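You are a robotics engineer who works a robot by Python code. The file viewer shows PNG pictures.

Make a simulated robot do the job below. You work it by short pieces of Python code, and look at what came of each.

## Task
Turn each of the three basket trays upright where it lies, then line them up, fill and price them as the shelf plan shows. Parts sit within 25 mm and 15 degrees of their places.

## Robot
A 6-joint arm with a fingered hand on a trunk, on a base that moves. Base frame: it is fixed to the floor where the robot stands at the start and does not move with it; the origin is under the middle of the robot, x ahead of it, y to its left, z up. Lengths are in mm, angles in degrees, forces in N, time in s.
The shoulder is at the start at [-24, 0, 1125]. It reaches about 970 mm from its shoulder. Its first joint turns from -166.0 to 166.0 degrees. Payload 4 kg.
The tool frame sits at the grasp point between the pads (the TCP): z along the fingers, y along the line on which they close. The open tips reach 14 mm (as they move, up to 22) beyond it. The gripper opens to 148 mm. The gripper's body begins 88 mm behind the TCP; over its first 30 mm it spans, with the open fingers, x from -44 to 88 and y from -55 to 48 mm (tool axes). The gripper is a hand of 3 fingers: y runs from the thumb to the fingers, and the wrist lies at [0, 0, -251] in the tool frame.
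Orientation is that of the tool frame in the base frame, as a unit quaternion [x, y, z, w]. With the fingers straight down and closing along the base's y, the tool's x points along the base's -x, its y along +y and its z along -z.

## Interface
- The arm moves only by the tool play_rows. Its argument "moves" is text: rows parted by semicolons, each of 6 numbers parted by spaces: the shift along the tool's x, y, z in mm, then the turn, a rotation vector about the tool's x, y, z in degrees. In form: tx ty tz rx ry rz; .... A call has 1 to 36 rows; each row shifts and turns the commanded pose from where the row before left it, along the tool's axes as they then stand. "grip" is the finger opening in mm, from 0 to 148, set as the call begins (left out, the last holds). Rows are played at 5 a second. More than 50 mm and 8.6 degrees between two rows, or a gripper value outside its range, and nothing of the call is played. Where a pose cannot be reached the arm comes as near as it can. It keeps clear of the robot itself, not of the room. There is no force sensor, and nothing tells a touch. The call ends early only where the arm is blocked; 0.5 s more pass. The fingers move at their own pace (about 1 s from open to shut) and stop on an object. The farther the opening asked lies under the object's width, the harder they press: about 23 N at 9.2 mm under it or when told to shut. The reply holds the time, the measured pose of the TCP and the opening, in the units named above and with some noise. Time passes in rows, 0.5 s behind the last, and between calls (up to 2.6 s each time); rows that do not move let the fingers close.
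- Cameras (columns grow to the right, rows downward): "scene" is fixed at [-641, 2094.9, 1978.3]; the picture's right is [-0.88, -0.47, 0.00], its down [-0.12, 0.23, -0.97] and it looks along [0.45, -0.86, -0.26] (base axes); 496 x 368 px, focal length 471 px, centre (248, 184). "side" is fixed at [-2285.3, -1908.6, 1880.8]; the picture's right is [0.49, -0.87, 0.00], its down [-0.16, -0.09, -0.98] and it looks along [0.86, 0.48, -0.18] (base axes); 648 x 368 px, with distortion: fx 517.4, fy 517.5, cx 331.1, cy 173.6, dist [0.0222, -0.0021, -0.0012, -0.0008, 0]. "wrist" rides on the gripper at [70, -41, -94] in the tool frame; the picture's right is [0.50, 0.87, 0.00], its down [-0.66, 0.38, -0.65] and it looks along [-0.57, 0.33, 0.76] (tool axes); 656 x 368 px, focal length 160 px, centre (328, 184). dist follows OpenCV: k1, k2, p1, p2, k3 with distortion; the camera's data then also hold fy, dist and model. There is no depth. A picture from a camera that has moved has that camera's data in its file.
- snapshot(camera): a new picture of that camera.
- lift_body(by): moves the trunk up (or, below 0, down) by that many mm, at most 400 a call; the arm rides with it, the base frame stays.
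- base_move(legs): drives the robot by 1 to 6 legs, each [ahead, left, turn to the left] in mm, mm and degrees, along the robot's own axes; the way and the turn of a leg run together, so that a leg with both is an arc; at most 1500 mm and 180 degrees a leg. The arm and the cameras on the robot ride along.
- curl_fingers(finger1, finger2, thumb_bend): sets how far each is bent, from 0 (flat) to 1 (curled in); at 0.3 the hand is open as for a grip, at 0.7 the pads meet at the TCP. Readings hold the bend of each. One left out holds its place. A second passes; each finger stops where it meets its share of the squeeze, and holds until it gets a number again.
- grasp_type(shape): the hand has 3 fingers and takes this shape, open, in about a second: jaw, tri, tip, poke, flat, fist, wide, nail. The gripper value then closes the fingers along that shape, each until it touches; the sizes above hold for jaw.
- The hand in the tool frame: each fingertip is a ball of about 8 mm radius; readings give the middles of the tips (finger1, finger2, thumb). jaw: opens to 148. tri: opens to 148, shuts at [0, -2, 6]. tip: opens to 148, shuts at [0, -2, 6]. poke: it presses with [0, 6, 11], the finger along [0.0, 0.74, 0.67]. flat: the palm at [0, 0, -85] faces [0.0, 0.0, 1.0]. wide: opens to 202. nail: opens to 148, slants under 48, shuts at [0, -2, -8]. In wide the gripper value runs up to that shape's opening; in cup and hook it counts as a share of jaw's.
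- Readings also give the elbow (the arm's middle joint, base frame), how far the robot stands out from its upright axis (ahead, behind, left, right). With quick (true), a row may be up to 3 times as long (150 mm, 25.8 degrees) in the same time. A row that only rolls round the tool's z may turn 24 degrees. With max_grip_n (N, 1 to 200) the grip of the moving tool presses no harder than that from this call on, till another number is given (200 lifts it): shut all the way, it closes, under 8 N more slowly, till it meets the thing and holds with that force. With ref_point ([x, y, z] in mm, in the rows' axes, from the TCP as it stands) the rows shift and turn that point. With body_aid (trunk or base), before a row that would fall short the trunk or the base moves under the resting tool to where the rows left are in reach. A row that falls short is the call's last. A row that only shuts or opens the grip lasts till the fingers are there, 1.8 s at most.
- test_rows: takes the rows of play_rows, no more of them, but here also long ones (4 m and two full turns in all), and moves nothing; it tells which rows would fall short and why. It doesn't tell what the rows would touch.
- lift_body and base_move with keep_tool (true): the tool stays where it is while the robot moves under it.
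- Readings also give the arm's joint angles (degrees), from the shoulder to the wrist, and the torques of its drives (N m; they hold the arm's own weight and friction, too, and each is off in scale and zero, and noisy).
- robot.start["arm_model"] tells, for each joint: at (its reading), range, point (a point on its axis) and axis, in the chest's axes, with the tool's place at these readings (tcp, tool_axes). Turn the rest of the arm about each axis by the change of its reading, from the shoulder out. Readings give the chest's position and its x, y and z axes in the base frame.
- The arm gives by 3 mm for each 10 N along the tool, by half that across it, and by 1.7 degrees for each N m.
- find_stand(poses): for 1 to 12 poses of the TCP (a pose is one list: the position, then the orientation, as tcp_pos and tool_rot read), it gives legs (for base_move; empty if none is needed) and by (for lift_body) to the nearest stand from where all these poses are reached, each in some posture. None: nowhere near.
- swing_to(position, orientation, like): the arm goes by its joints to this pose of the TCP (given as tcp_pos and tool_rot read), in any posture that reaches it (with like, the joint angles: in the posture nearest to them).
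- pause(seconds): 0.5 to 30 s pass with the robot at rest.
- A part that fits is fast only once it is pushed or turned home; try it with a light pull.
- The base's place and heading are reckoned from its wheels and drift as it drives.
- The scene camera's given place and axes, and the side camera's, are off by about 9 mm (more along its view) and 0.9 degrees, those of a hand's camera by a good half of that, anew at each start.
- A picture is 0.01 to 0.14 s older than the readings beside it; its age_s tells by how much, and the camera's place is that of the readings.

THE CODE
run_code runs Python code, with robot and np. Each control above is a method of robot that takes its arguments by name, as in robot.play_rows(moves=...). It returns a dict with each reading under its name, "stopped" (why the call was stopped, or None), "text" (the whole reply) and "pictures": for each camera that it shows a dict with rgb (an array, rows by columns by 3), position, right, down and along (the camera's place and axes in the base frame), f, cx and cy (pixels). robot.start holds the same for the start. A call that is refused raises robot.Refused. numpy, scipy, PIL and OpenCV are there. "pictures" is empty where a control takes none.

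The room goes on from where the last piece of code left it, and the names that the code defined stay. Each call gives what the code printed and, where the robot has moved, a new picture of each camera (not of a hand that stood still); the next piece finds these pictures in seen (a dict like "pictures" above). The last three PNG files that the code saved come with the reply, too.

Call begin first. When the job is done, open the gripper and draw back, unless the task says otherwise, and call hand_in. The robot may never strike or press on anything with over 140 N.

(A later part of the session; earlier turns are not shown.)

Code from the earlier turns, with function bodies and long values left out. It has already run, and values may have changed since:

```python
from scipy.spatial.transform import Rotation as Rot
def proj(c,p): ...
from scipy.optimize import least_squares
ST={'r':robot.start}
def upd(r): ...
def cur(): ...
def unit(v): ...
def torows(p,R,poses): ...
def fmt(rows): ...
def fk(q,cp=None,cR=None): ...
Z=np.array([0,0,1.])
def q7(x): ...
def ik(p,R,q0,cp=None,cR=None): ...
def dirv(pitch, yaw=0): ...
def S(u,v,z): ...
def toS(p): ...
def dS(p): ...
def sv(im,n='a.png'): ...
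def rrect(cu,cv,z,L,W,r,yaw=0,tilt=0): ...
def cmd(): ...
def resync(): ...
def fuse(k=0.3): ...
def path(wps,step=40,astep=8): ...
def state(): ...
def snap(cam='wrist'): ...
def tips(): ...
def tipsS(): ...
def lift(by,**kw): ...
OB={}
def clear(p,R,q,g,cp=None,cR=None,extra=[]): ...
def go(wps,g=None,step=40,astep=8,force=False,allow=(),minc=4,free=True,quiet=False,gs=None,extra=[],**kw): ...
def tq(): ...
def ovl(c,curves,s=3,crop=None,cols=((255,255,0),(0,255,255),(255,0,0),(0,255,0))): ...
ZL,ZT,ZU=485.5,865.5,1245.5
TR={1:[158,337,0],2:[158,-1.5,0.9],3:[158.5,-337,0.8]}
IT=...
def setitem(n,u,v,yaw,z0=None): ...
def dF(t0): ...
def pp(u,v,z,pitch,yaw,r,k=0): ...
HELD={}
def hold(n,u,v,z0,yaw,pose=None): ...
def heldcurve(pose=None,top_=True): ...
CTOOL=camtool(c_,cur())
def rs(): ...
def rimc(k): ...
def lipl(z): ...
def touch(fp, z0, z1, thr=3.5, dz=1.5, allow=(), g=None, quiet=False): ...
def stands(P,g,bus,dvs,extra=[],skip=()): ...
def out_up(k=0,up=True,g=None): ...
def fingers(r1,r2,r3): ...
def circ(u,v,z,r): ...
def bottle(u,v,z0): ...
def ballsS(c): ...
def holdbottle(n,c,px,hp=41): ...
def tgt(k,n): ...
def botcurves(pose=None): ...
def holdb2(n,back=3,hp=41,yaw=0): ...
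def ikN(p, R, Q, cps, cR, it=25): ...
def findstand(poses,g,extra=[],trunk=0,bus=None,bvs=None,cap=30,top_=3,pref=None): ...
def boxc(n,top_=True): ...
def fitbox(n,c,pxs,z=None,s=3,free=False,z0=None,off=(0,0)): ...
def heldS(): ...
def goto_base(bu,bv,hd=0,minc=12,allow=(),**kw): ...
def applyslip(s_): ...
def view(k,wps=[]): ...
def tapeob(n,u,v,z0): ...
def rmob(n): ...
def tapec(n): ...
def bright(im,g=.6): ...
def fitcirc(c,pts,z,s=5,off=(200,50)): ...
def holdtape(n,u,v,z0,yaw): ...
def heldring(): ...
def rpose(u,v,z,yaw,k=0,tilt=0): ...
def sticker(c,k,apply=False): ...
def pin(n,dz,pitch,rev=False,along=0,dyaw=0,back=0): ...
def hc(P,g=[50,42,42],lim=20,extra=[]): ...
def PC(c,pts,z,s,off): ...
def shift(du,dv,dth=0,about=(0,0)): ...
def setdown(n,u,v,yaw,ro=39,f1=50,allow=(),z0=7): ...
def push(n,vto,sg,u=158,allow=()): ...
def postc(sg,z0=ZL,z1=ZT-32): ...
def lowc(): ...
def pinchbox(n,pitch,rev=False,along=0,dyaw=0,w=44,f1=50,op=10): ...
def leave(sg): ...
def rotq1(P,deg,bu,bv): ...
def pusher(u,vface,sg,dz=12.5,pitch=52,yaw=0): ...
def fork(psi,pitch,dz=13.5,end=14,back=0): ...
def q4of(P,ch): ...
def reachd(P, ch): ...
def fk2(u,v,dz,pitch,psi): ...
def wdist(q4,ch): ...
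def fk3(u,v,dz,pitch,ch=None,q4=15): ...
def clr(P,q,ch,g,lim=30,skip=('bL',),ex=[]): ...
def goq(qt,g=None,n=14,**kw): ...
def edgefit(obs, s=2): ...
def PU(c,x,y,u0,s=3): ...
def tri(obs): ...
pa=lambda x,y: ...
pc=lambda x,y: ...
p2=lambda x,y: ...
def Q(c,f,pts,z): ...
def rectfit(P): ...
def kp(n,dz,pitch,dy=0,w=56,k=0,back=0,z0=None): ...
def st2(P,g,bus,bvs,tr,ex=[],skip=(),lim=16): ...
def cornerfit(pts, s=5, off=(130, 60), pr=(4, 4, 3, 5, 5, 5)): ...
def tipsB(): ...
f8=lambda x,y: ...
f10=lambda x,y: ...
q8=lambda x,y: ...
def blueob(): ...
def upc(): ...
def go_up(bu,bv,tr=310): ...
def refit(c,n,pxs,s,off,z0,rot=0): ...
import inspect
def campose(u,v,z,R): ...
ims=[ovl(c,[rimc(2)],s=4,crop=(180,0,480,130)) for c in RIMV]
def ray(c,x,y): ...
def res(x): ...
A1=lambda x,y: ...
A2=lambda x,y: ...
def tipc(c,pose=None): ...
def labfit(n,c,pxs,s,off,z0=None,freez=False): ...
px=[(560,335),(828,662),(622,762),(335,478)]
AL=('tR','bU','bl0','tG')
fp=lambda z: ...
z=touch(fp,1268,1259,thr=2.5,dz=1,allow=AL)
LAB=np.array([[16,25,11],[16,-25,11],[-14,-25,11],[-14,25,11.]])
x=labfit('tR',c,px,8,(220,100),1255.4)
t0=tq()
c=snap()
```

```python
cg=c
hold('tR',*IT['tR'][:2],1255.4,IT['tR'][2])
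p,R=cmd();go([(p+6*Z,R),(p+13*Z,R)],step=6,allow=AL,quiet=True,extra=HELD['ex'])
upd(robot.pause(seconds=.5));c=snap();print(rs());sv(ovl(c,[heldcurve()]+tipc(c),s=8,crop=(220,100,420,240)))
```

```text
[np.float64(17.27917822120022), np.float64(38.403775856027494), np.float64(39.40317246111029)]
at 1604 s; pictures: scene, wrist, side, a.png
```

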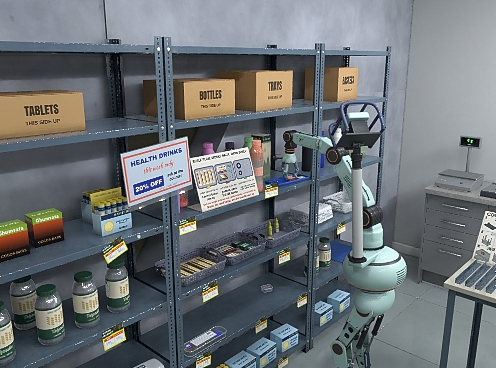

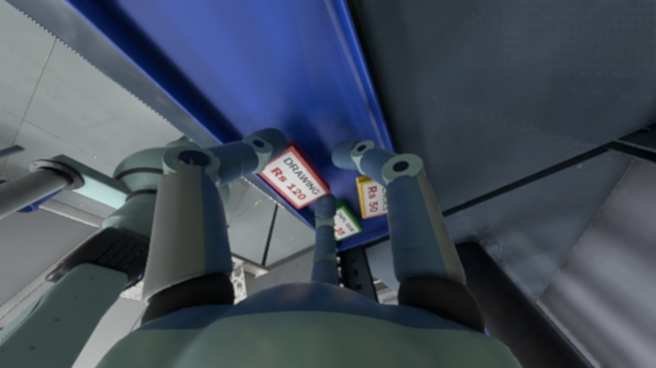

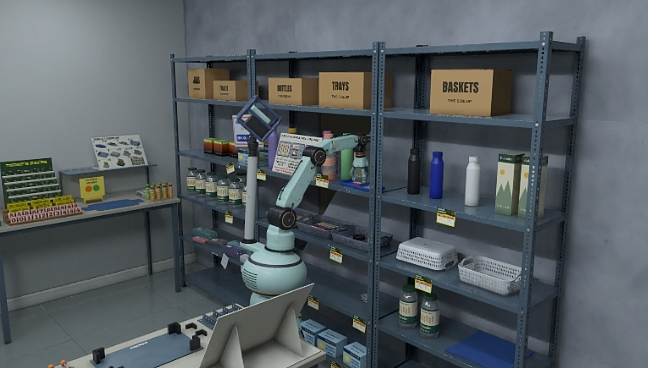

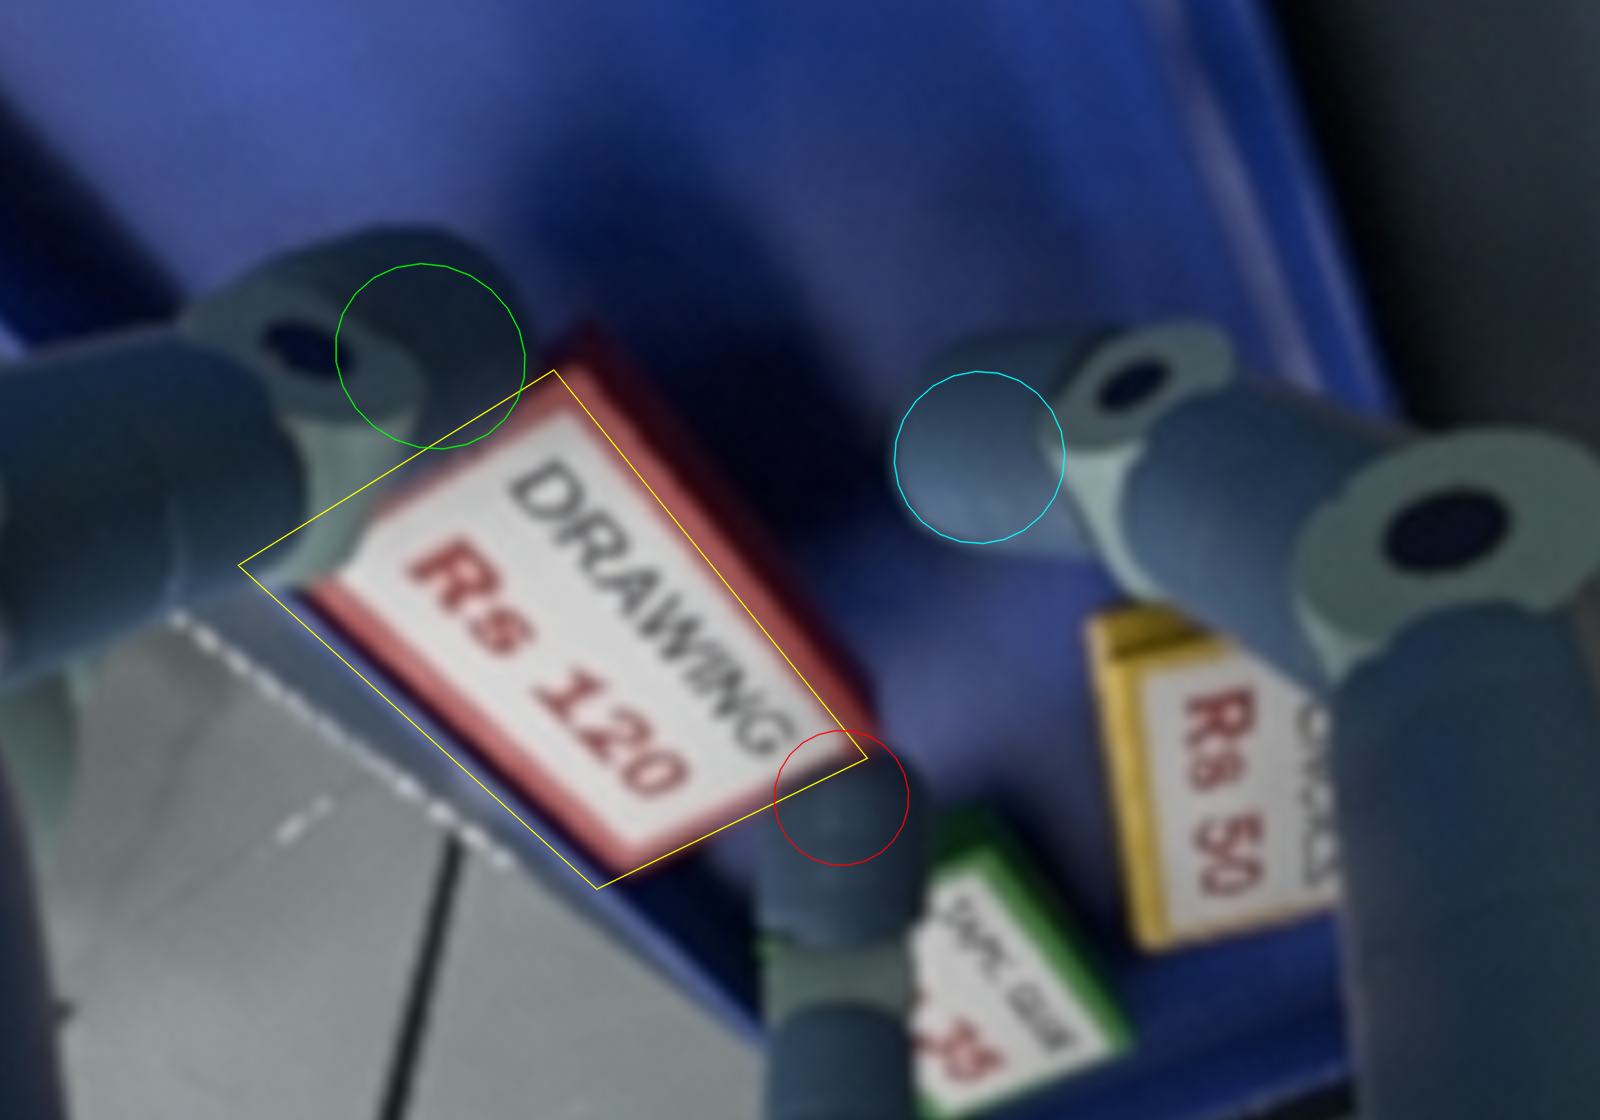

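```python
print(CTOOL if not isinstance(CTOOL,dict) else {k:v for k,v in CTOOL.items() if k!='rgb'})
go([pp(50,-386,1290,76,-6,39),pp(15,-380,1312,60,-4,39),pp(-70,-345,1325,50,0,39)],extra=HELD['ex'],step=12,astep=4,allow=('tR',))
upd(robot.pause(seconds=.5));c=snap();print(rs());sv(ovl(c,[heldcurve()]+tipc(c),s=8,crop=(220,100,420,240)))
```

```text
{'position': array([  64.37,  -32.82, -100.19]), 'right': array([ 0.5 ,  0.87, -0.  ]), 'down': array([-0.66,  0.38, -0.65]), 'along': array([-0.57,  0.33,  0.76]), 'f': np.float64(160.14349578362274), 'cx': 328.0, 'cy': 184.0, 'age_s': 0.081, 'fixed': True}
chk n=17 err 0.0 dq 5 q4 56..113 q5 -0..1 q6 44..89 q7 59..62 {'bU': '19 held@0', 'b4': '10 j6@2', 'blF': '6 held@0', 'bl0': '15 held@0'}
[np.float64(17.27917822120022), np.float64(38.403775856027494), np.float64(39.40317246111029)]
at 1608 s; pictures: scene, wrist, side, a.png
```

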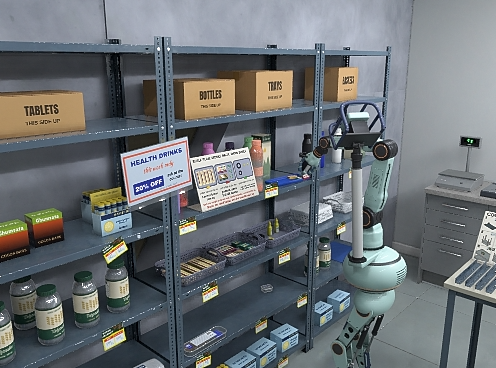

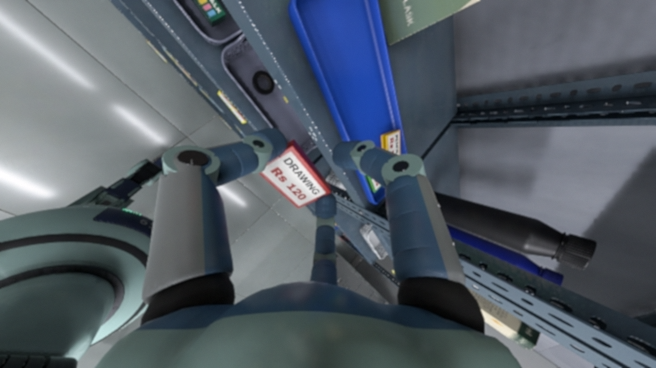

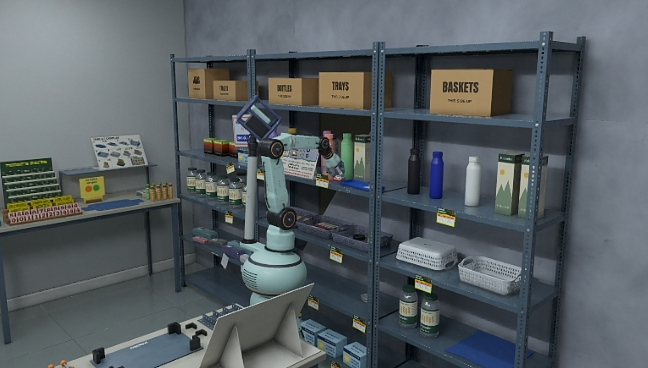

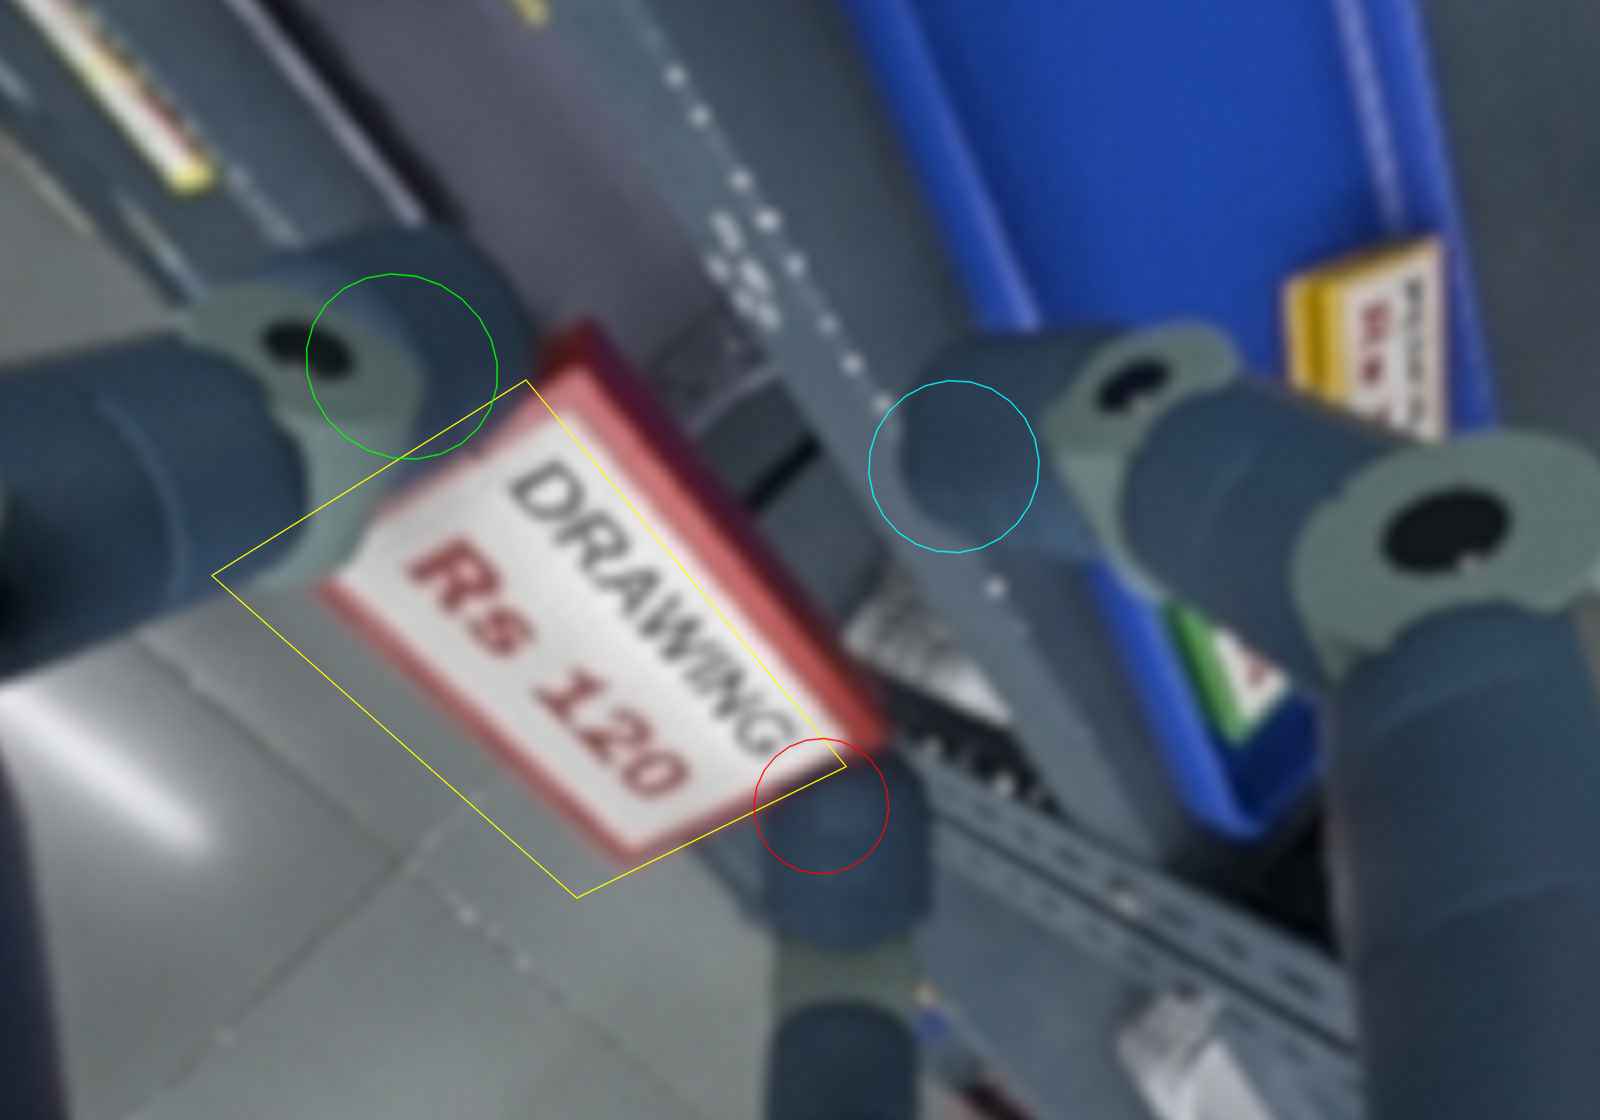

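```python
from scipy.ndimage import map_coordinates
def tcam(c):
    d=dict(CTOOL);d['rgb']=c['rgb'];return d
print(np.array([CTOOL[k] for k in('right','down','along')]),CTOOL['position'])
def tickfit(c,prior,skip=lambda e,t:False,sig=(3,3,.7,1.5,1.5,5),it=4,show=True):
    ct=tcam(c);W=c['rgb'][...,:3].astype(float).min(2);c0,M0=prior
    def pose(x): return c0+M0@x[:3],M0@Rot.from_rotvec(np.radians(x[3:])).as_matrix()
    E=[(e,t) for e in range(4) for t in np.linspace(.1,.9,12 if e%2==0 else 7) if not skip(e,t)]
    X=np.array([LAB[e]+(LAB[(e+1)%4]-LAB[e])*t for e,t in E]);T=np.array([unit(LAB[(e+1)%4]-LAB[e]) for e,t in E]);x=np.zeros(6)
    for k in range(it):
        cc,M=pose(x);px=proj(ct,cc+X@M.T);tg=proj(ct,cc+(X+T)@M.T)-px;tg/=np.linalg.norm(tg,axis=1)[:,None];nm=np.c_[-tg[:,1],tg[:,0]]
        ce=proj(ct,cc+M@[1,0,11])[0];nm*=np.sign(((px-ce)*nm).sum(1))[:,None]
        ss=np.arange(-3.5,3.51,.1) if k<2 else np.arange(-2,2.01,.1);Q=px[:,None]+nm[:,None]*ss[None,:,None]
        Iv=map_coordinates(W,[Q[...,1]-.5,Q[...,0]-.5],order=3);g=-np.gradient(Iv,axis=1)
        g2=g*np.exp(-ss**2/18);j=g2.argmax(1);tp=px+nm*ss[j][:,None]
        def f(x):
            cc,M=pose(x);return np.r_[((proj(ct,cc+X@M.T)-tp)*nm).sum(1)/.5,x/np.array(sig)]
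        s_=least_squares(f,x,loss='soft_l1');x=s_.x
    cc,M=pose(x);print('fit',x.round(2),'rms px',(np.median(np.abs(s_.fun[:-6]))*.5).round(2))
    tickfit.tp=tp;return cc,M
def tickcurves(cc,M):
    lab=cc+np.r_[LAB,LAB[:1]]@M.T
    prof=np.array([[19,11],[19,0],[-17,0],[-18.8,1.25],[-17,2.5],[5,2.5],[5,8.5],[-17,8.5],[-18.8,9.75],[-17,11],[19,11]])
    return [lab]+[cc+np.c_[prof[:,0],np.full(11,y),prof[:,1]]@M.T for y in(28,-28)]
# prior from the grasp: ticket flat on the floor, tips 0.6 mm over the touch
Pg=fp(1264);hold('tR',52.2,-385,1255.4,-5.8,pose=Pg);prior=(HELD['c'].copy(),HELD['M'].copy())
sk=lambda e,t:(e==3 and t<.45) or (e==2 and t>.85) or (e==1 and t<.3)
cc,M=tickfit(cg,prior,sk);cc,M=tickfit(c,prior,sk)
cc2,M2=tickfit(c,prior,sk,sig=(5,5,5,5,5,5))
sv(ovl(tcam(c),tickcurves(cc,M),s=8,crop=(220,100,420,240)));print(((tips()-cc)@M).round(1))
```

```text
[[ 0.5   0.87 -0.  ]
 [-0.66  0.38 -0.65]
 [-0.57  0.33  0.76]] [  64.37  -32.82 -100.19]
fit [ 0.69 -0.66  0.36  0.04  1.29  0.56] rms px 0.05
fit [ 0.97 -0.98  0.36  0.83  1.04  0.26] rms px 0.09
fit [ 1.94 -0.05  1.81  1.82 -0.14 -0.11] rms px 0.08
[[ 45.9   1.2  12.7]
 [ 10.7 -32.9   8.3]
 [  8.9  34.9   8.1]]
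at 1608 s; pictures: a.png
```

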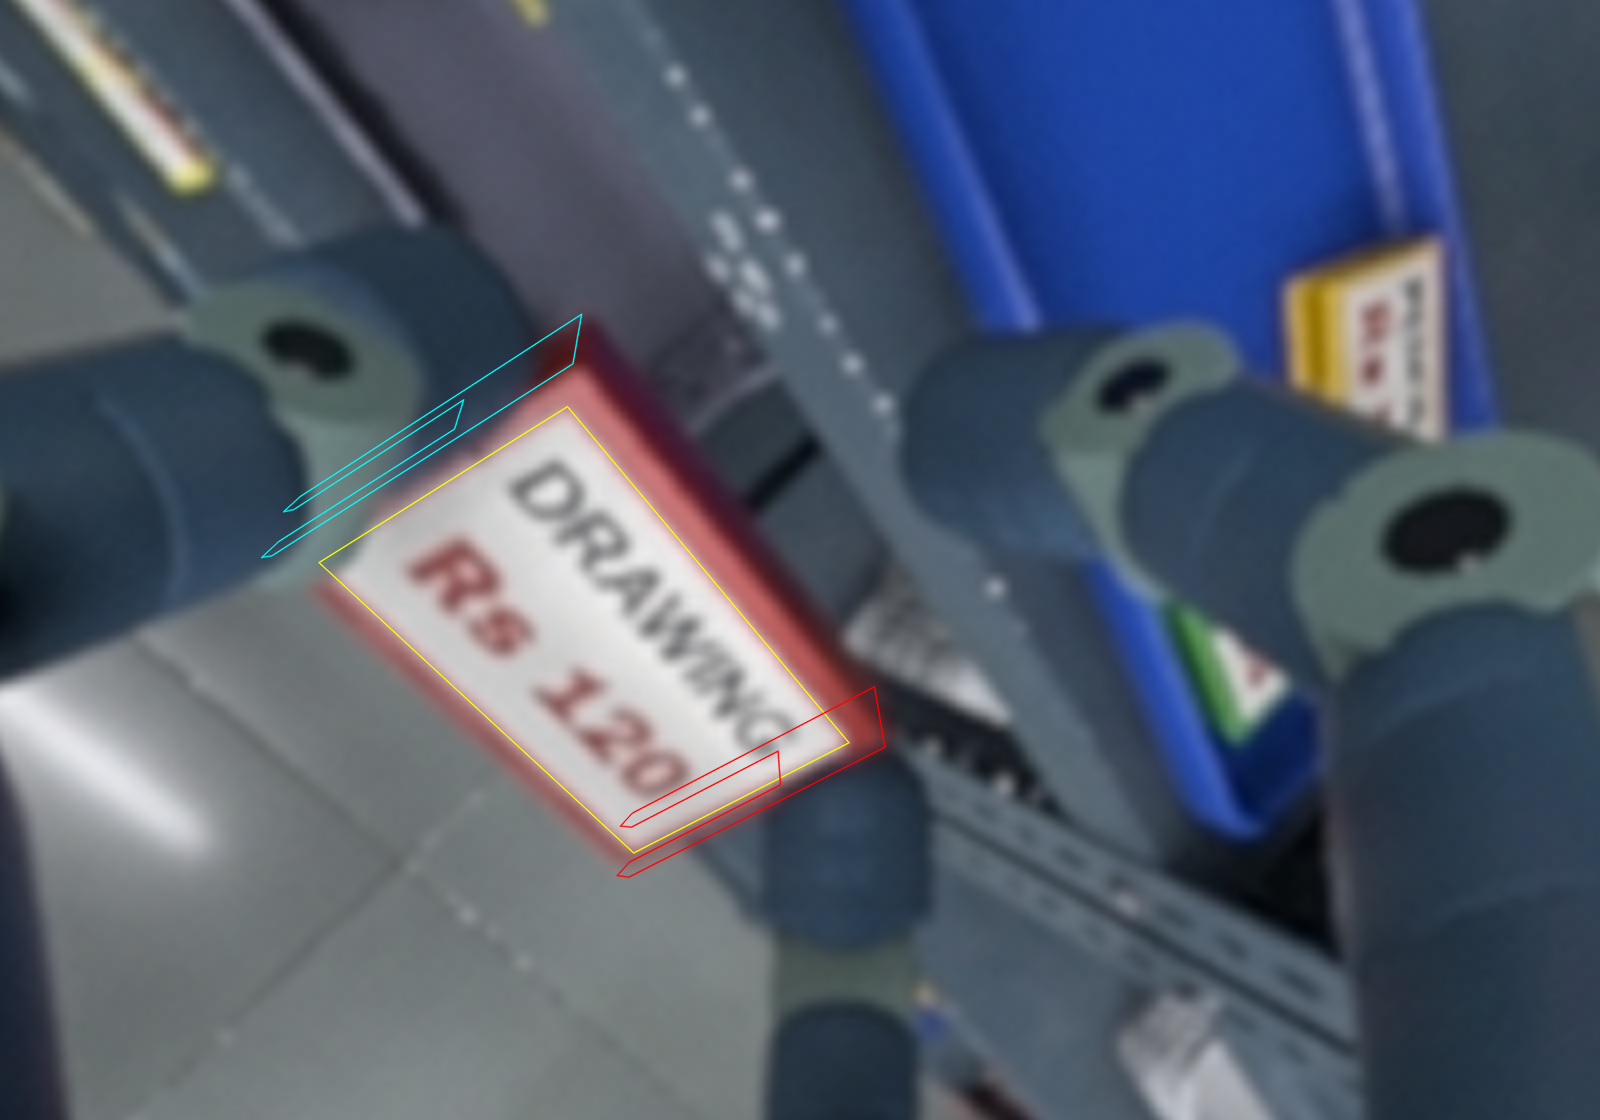

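```python
def sethold(cc,M):
    HELD['c']=cc;HELD['M']=M;HELD['ex']=[(cc+M@np.array([x,y,5.5]),5.5,'held') for x in(-13.5,0,13.5) for y in(-22.5,-11,0,11,22.5)]
sethold(cc,M)
MO=np.array([-18.8,0,5.5])
def tpose(u,v,z,lean=0,yaw=0):
    f=dirv(0,yaw);a=np.radians(lean);xt=Z*np.cos(a)-f*np.sin(a);yt=np.cross(Z,f);B=np.stack([xt,yt,np.cross(xt,yt)],1);R=B@HELD['M'].T
    return S(u,v,z)-R@(HELD['c']+HELD['M']@MO),R
goto_base(-588,-345);goto_base(-600,-2);goto_base(-690,-2);r=lift(-311);print(r['stopped']);state();print(rs())
P=tpose(-60,-2,990,5,0);q=ik(*P,q7([0,10,110,0,-50,60]))[0];print(q.round(1))
P=tpose(36,-2,936,5,0);q=ik(*P,q7([0,10,110,0,-50,60]))[0];print(q.round(1),{k:(round(float(x[0])),x[1]) for k,x in clear(*P,q,rs(),extra=HELD['ex']).items() if x[0]<40})
```

```text
base [-587.6  -347.66   -0.78]
base [-604.18    6.42   -1.48]
base [-689.     -3.81   -1.48]
None
t 1619.6 tcpS [-258.9    -8.74 1031.9 ] z [0.64, -0.0, -0.77] y [0.38, -0.87, 0.31] gap 34.5 q [ -0.6 -29.5 111.1   0.3  44.7  59.7] trunk 0.0
[np.float64(17.27917822120022), np.float64(38.403775856027494), np.float64(39.40317246111029)]
[ -2.4  -2.4   0.  124.    2.  -56.7  58.4]
[ -2.1  14.7   0.  108.1   1.7 -57.8  58.7] {'t2F1': (23, 'held'), 't2F2': (3, 'held')}
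at 1620 s; pictures: scene, wrist, side
```

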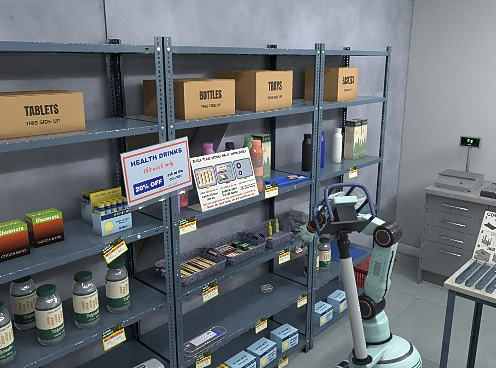

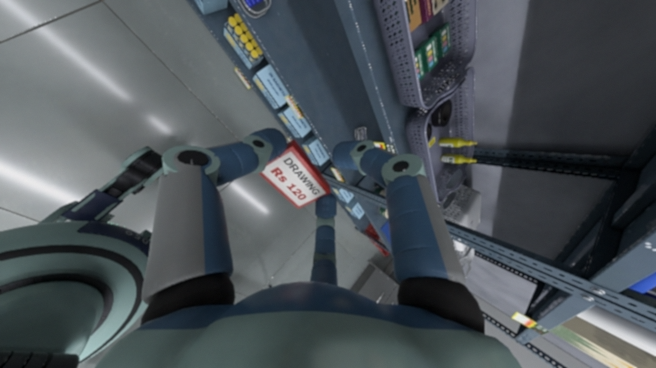

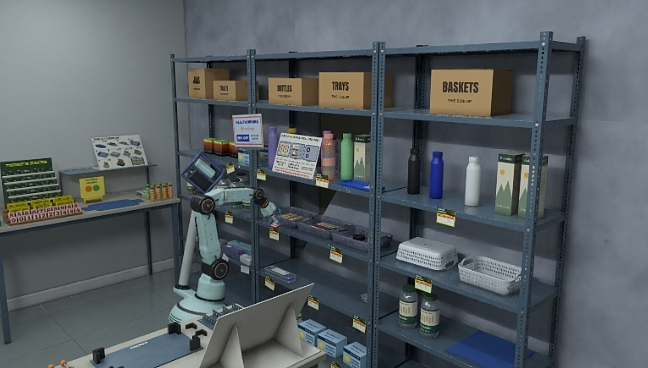

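```python
def swing(P,like):
    r=upd(robot.swing_to(position=[float(x) for x in P[0]],orientation=[float(x) for x in Rot.from_matrix(P[1]).as_quat()],like=[float(x) for x in like]));resync();print(r['stopped']);state();return r
print(ST['r']['joint angles'])
```

```text
[-0.6, -29.5, 0.0, 111.1, 0.3, 44.7, 59.7]
at 1620 s; pictures: none, as the robot has not moved
```

```python
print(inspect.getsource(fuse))
P=tpose(-70,-2,985,5,0);q=ik(*P,q7([0,0,120,0,-50,60]))[0];print(q.round(1))
swing(P,q);go([P],quiet=True,extra=HELD['ex']);upd(robot.pause(seconds=.5));c=snap();print(rs())
def beadc(k,du=0,dz=0):
    u,v,y=TR[k];return rrect(u+du,v,933.4+dz,327-9,257-9,30,y)
sv(ovl(c,[rimc(2),lipl(ZT),rimc(1),rimc(3)],s=2.8))
```

```text
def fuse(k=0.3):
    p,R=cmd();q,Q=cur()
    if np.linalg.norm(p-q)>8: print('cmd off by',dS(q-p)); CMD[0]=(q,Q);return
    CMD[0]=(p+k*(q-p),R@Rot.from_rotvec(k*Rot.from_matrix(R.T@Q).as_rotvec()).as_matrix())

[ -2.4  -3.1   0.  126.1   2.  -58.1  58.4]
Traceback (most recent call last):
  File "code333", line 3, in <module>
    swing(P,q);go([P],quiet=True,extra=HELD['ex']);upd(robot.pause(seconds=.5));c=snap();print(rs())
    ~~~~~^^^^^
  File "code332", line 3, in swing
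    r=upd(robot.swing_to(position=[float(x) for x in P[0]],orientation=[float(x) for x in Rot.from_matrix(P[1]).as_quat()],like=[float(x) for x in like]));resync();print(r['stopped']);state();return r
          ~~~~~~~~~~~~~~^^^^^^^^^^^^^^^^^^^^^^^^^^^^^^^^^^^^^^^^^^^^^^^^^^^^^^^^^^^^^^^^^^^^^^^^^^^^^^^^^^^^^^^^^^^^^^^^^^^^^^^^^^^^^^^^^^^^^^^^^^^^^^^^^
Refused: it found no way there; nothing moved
at 1620 s; pictures: scene, wrist, side
```

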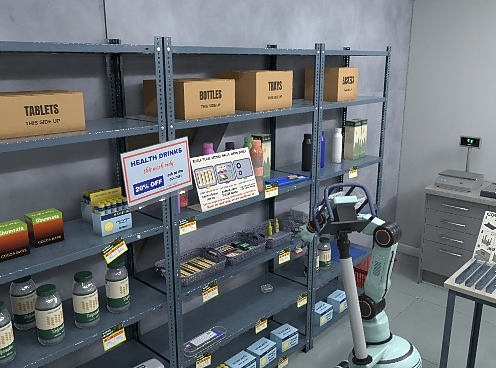

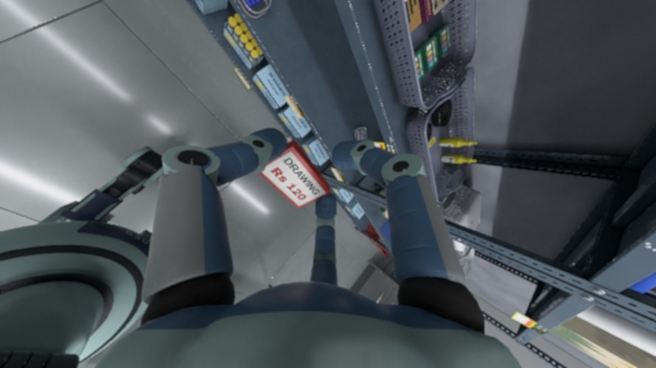

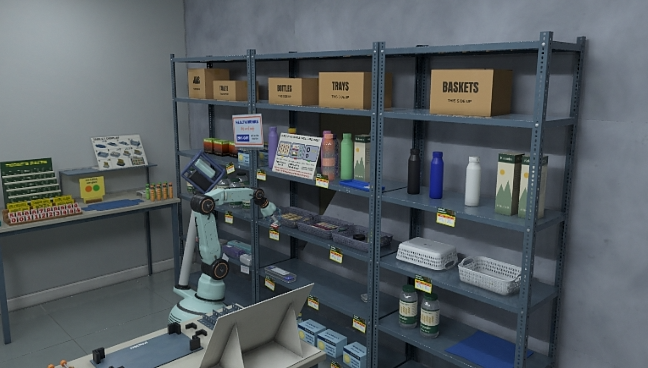

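```python
q0=np.array(ST['r']['joint angles'])
qm=q7([-0.6,-12,112,0,0,59.5])
P1=tpose(-60,-2,985,5,0);q1=ik(*P1,q7([0,0,120,0,-50,60]))[0]
def jp(qa,qb,n): return [fk(qa+(qb-qa)*t)[:2] for t in np.linspace(0,1,n+1)[1:]]
qa=q0.copy();qa[4]=0;qb=q1.copy();qb[0]=q0[0];qb[4]=0;qb[6]=q0[6]
w=jp(qa,qb,18)
print([toS(p).round().tolist() for p,R in w[::3]])
ps=path(w,40,8);print(len(ps))
r=robot.test_rows(moves=fmt(torows(*cmd(),ps)));print(r['text'])
print(toS(fk(q0)[0]),toS(cur()[0]),Rot.from_matrix(fk(q0)[1].T@cur()[1]).as_rotvec(degrees=True))
```

```text
[[-237.0, -9.0, 1029.0], [-181.0, -10.0, 1024.0], [-136.0, -11.0, 1023.0], [-102.0, -11.0, 1023.0], [-82.0, -11.0, 1026.0], [-73.0, -11.0, 1029.0]]
18
every row is in reach
fingertips at the last pose, as now bent (base frame): [[346.0, -206.0, 1049.0], [340.0, -242.0, 1015.0], [364.0, -178.0, 1013.0]]
[-257.97   -7.88 1031.5 ] [-258.9    -8.74 1031.9 ] [ 0.03 -0.    0.06]
at 1620 s; pictures: scene, wrist, side
```

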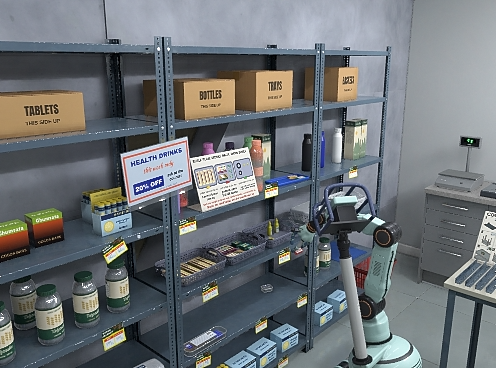

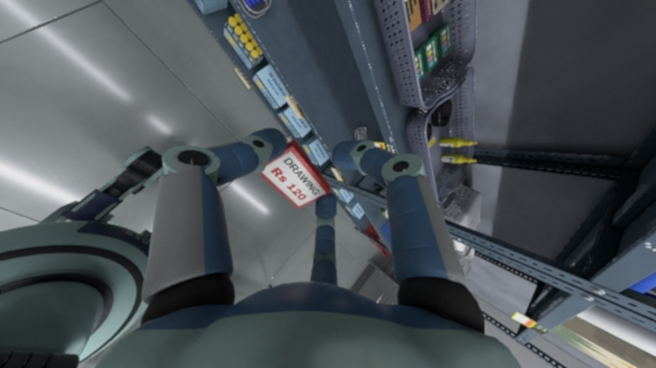

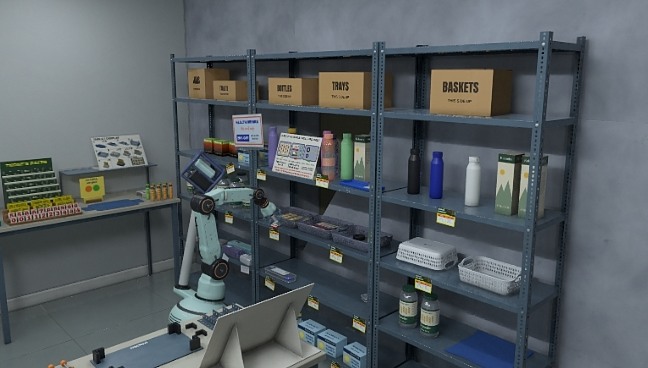

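```python
go(w,extra=HELD['ex']);state();upd(robot.pause(seconds=.5));c=snap();print(rs())
sv(ovl(c,[rimc(2),lipl(ZT),rimc(1),rimc(3)],s=2.8))
```

```text
chk n=18 err 0.0 dq 6 q4 111..124 q5 -0..0 q6 -58..45 q7 60..60 {}
t 1623.6 tcpS [ -73.59  -12.1  1031.4 ] z [0.98, -0.01, 0.19] y [-0.11, -0.86, 0.49] gap 34.5 q [ -0.5  -1.7 124.1  -0.2 -57.4  59.8] trunk 0.0
[np.float64(17.27917822120022), np.float64(38.403775856027494), np.float64(39.40317246111029)]
at 1624 s; pictures: scene, wrist, side, a.png
```

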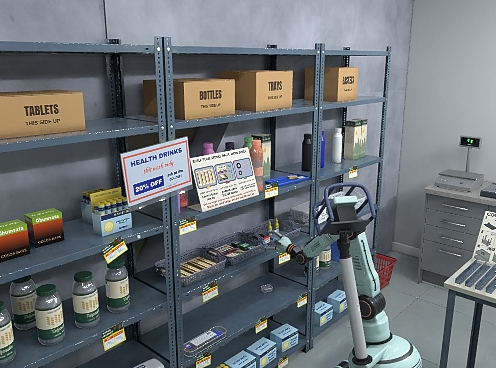

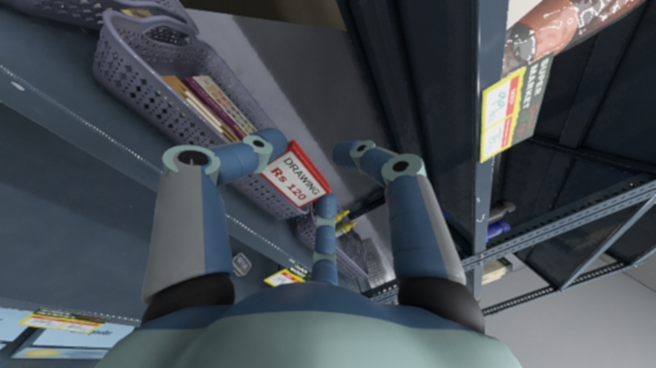

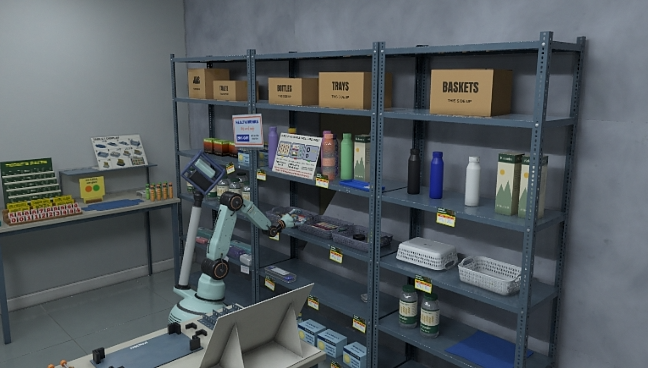

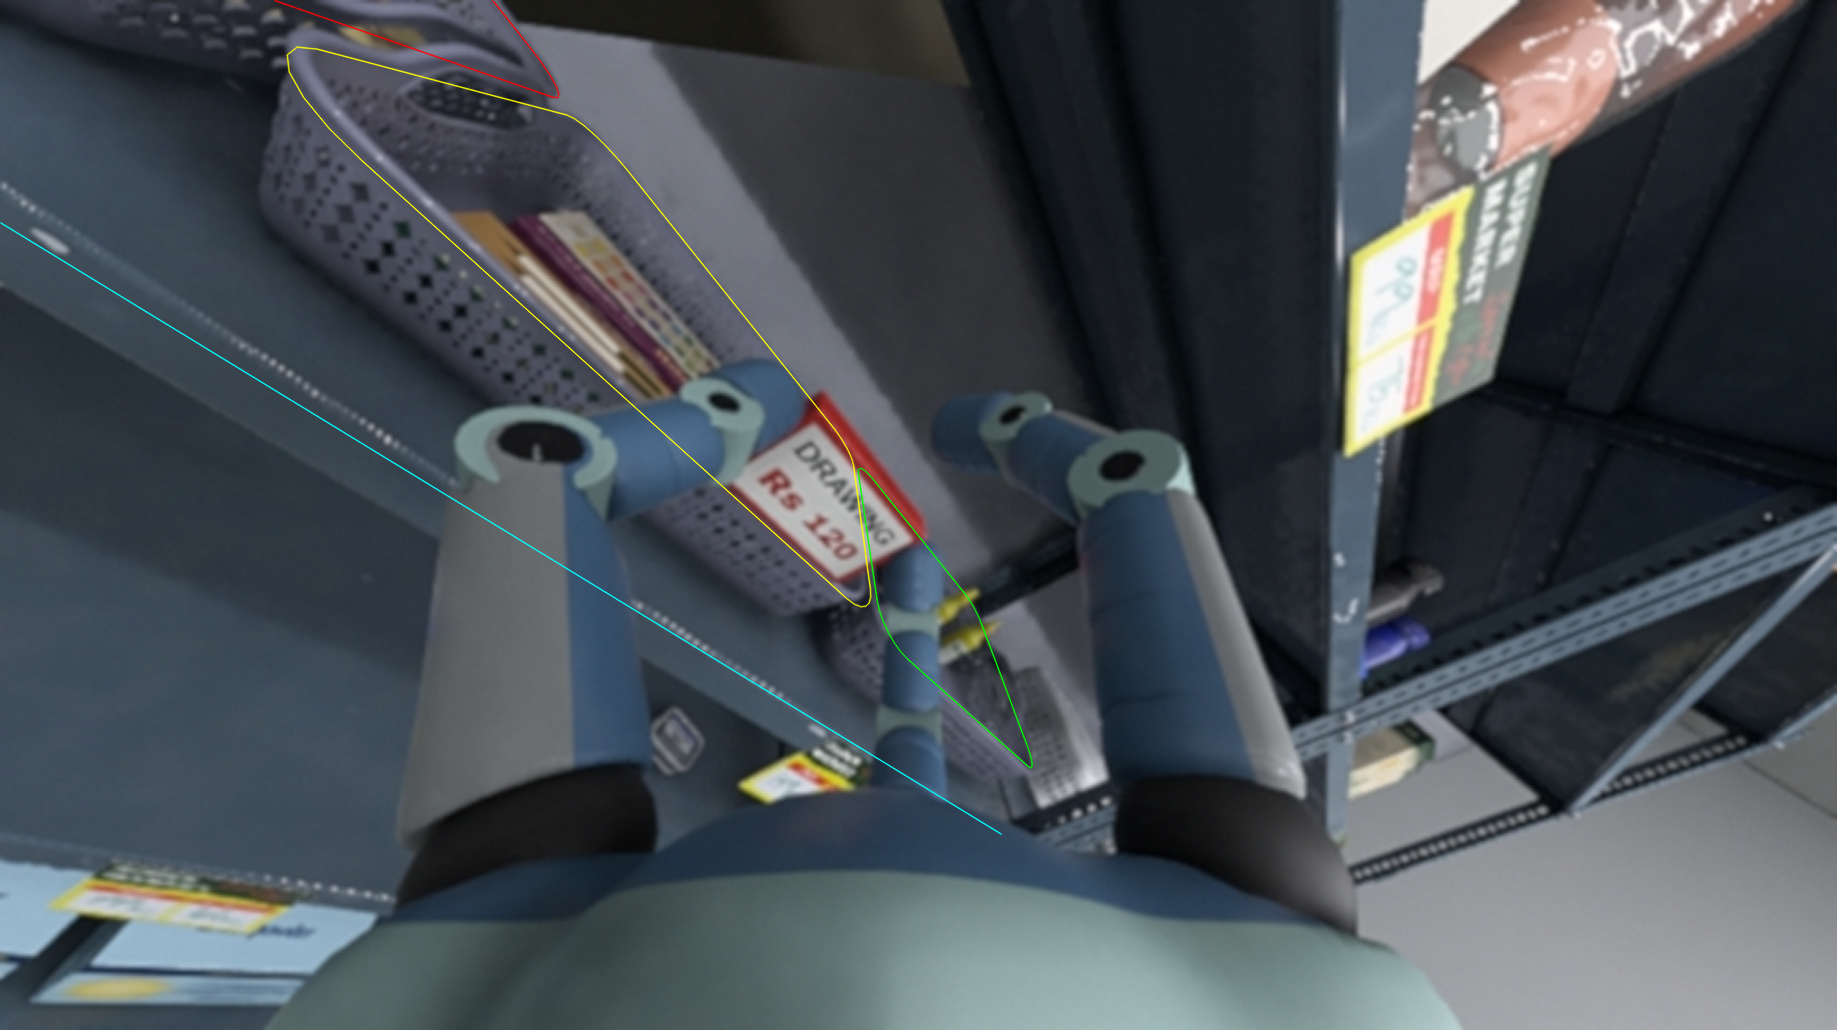

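```python
def avgpose(n=4):
    ps=[]
    for i in range(n): upd(robot.pause(seconds=.5));ps.append(cur())
    return np.mean([p for p,R in ps],0),Rot.from_matrix([R for p,R in ps]).mean().as_matrix()
def snapa(n=4):
    p,R=avgpose(n);c=snap();d=dict(c);d['position']=p+R@CTOOL['position']
    for k in('right','down','along'): d[k]=R@CTOOL[k]
    d['pose']=(p,R);return d
VW=[]
for u,z in((0,905),(10,945),(40,965),(90,985)):
    go([tpose(u,-2,z,5,0)],extra=HELD['ex'],step=20,quiet=True,free=False);VW.append(snapa());print(toS(VW[-1]['pose'][0])-toS(cmd()[0]),toS(VW[-1]['position']))
ims=[ovl(c,[beadc(2)],s=2.4,crop=(0,0,400,300)) for c in VW]
sv(np.vstack([np.hstack(ims[:2]),np.hstack(ims[2:])]))
```

```text
[ 0.59 -0.33 -0.32] [-119.33   61.    969.57]
[1.84 1.79 0.23] [-108.09   63.12 1010.12]
[-0.97  0.7  -2.1 ] [ -80.9    62.03 1027.79]
[-2.1  -0.58  0.35] [ -32.03   60.75 1050.24]
Traceback (most recent call last):
  File "code336", line 12, in <module>
    ims=[ovl(c,[beadc(2)],s=2.4,crop=(0,0,400,300)) for c in VW]
                ^^^^^
NameError: name 'beadc' is not defined
at 1637 s; pictures: scene, wrist, side
```

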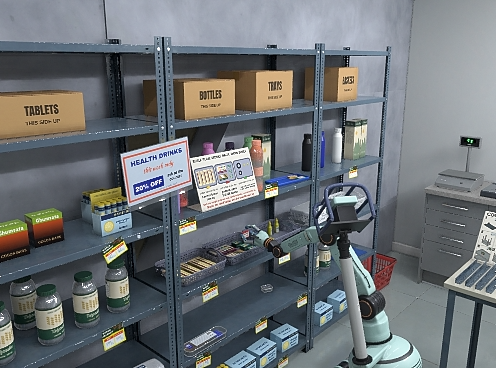

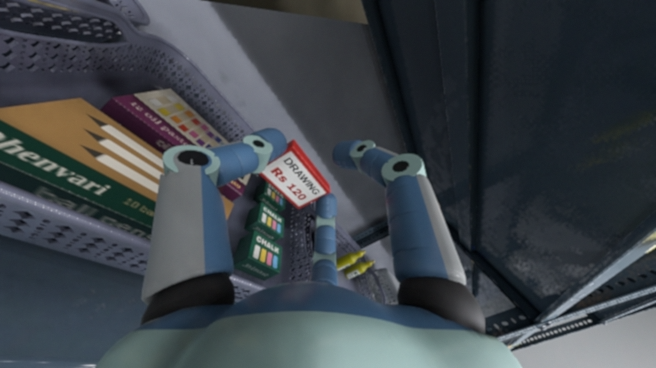

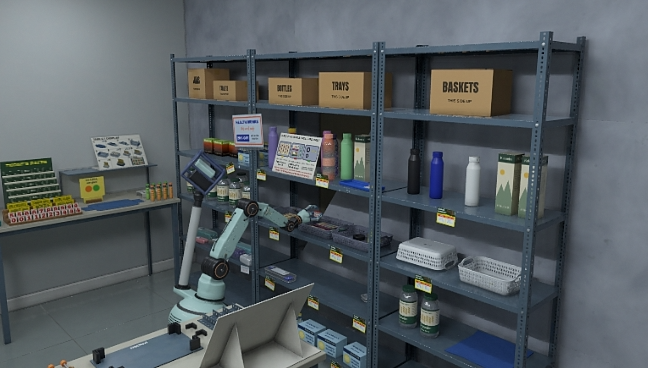

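```python
def beadc(k,du=0,dz=0):
    u,v,y=TR[k];return rrect(u+du,v,933.4+dz,327-9,257-9,30,y)
ims=[ovl(c,[beadc(2)],s=2.4,crop=(0,0,400,300)) for c in VW]
sv(np.vstack([np.hstack(ims[:2]),np.hstack(ims[2:])]))
for i in range(8):
    upd(robot.pause(seconds=.5));p,R=cur();print((toS(p)-toS(cmd()[0])).round(1),dS(Rot.from_matrix(R@cmd()[1].T).as_rotvec(degrees=True)).round(2),ST['r']['joint angles'])
```

```text
[-2.1 -0.6  0.4] [-0.13 -0.31 -0.15] [-2.1, 17.1, 0.0, 94.2, 1.9, -46.7, 58.1]
[-2.1 -0.6  0.4] [-0.13 -0.31 -0.15] [-2.1, 17.1, 0.0, 94.2, 1.9, -46.7, 58.1]
[-2.1 -0.5  0.4] [-0.13 -0.31 -0.15] [-2.1, 17.1, 0.0, 94.2, 1.9, -46.7, 58.1]
[-2.1 -0.6  0.4] [-0.13 -0.31 -0.15] [-2.1, 17.1, 0.0, 94.2, 1.9, -46.7, 58.1]
[-2.1 -0.6  0.4] [-0.13 -0.31 -0.15] [-2.1, 17.1, 0.0, 94.2, 1.9, -46.7, 58.1]
[-2.1 -0.6  0.4] [-0.13 -0.31 -0.15] [-2.1, 17.1, 0.0, 94.2, 1.9, -46.7, 58.1]
[-2.1 -0.6  0.4] [-0.13 -0.31 -0.15] [-2.1, 17.1, 0.0, 94.2, 1.9, -46.7, 58.1]
[-2.1 -0.6  0.4] [-0.13 -0.31 -0.15] [-2.1, 17.1, 0.0, 94.2, 1.9, -46.7, 58.1]
at 1641 s; pictures: scene, wrist, side, a.png
```

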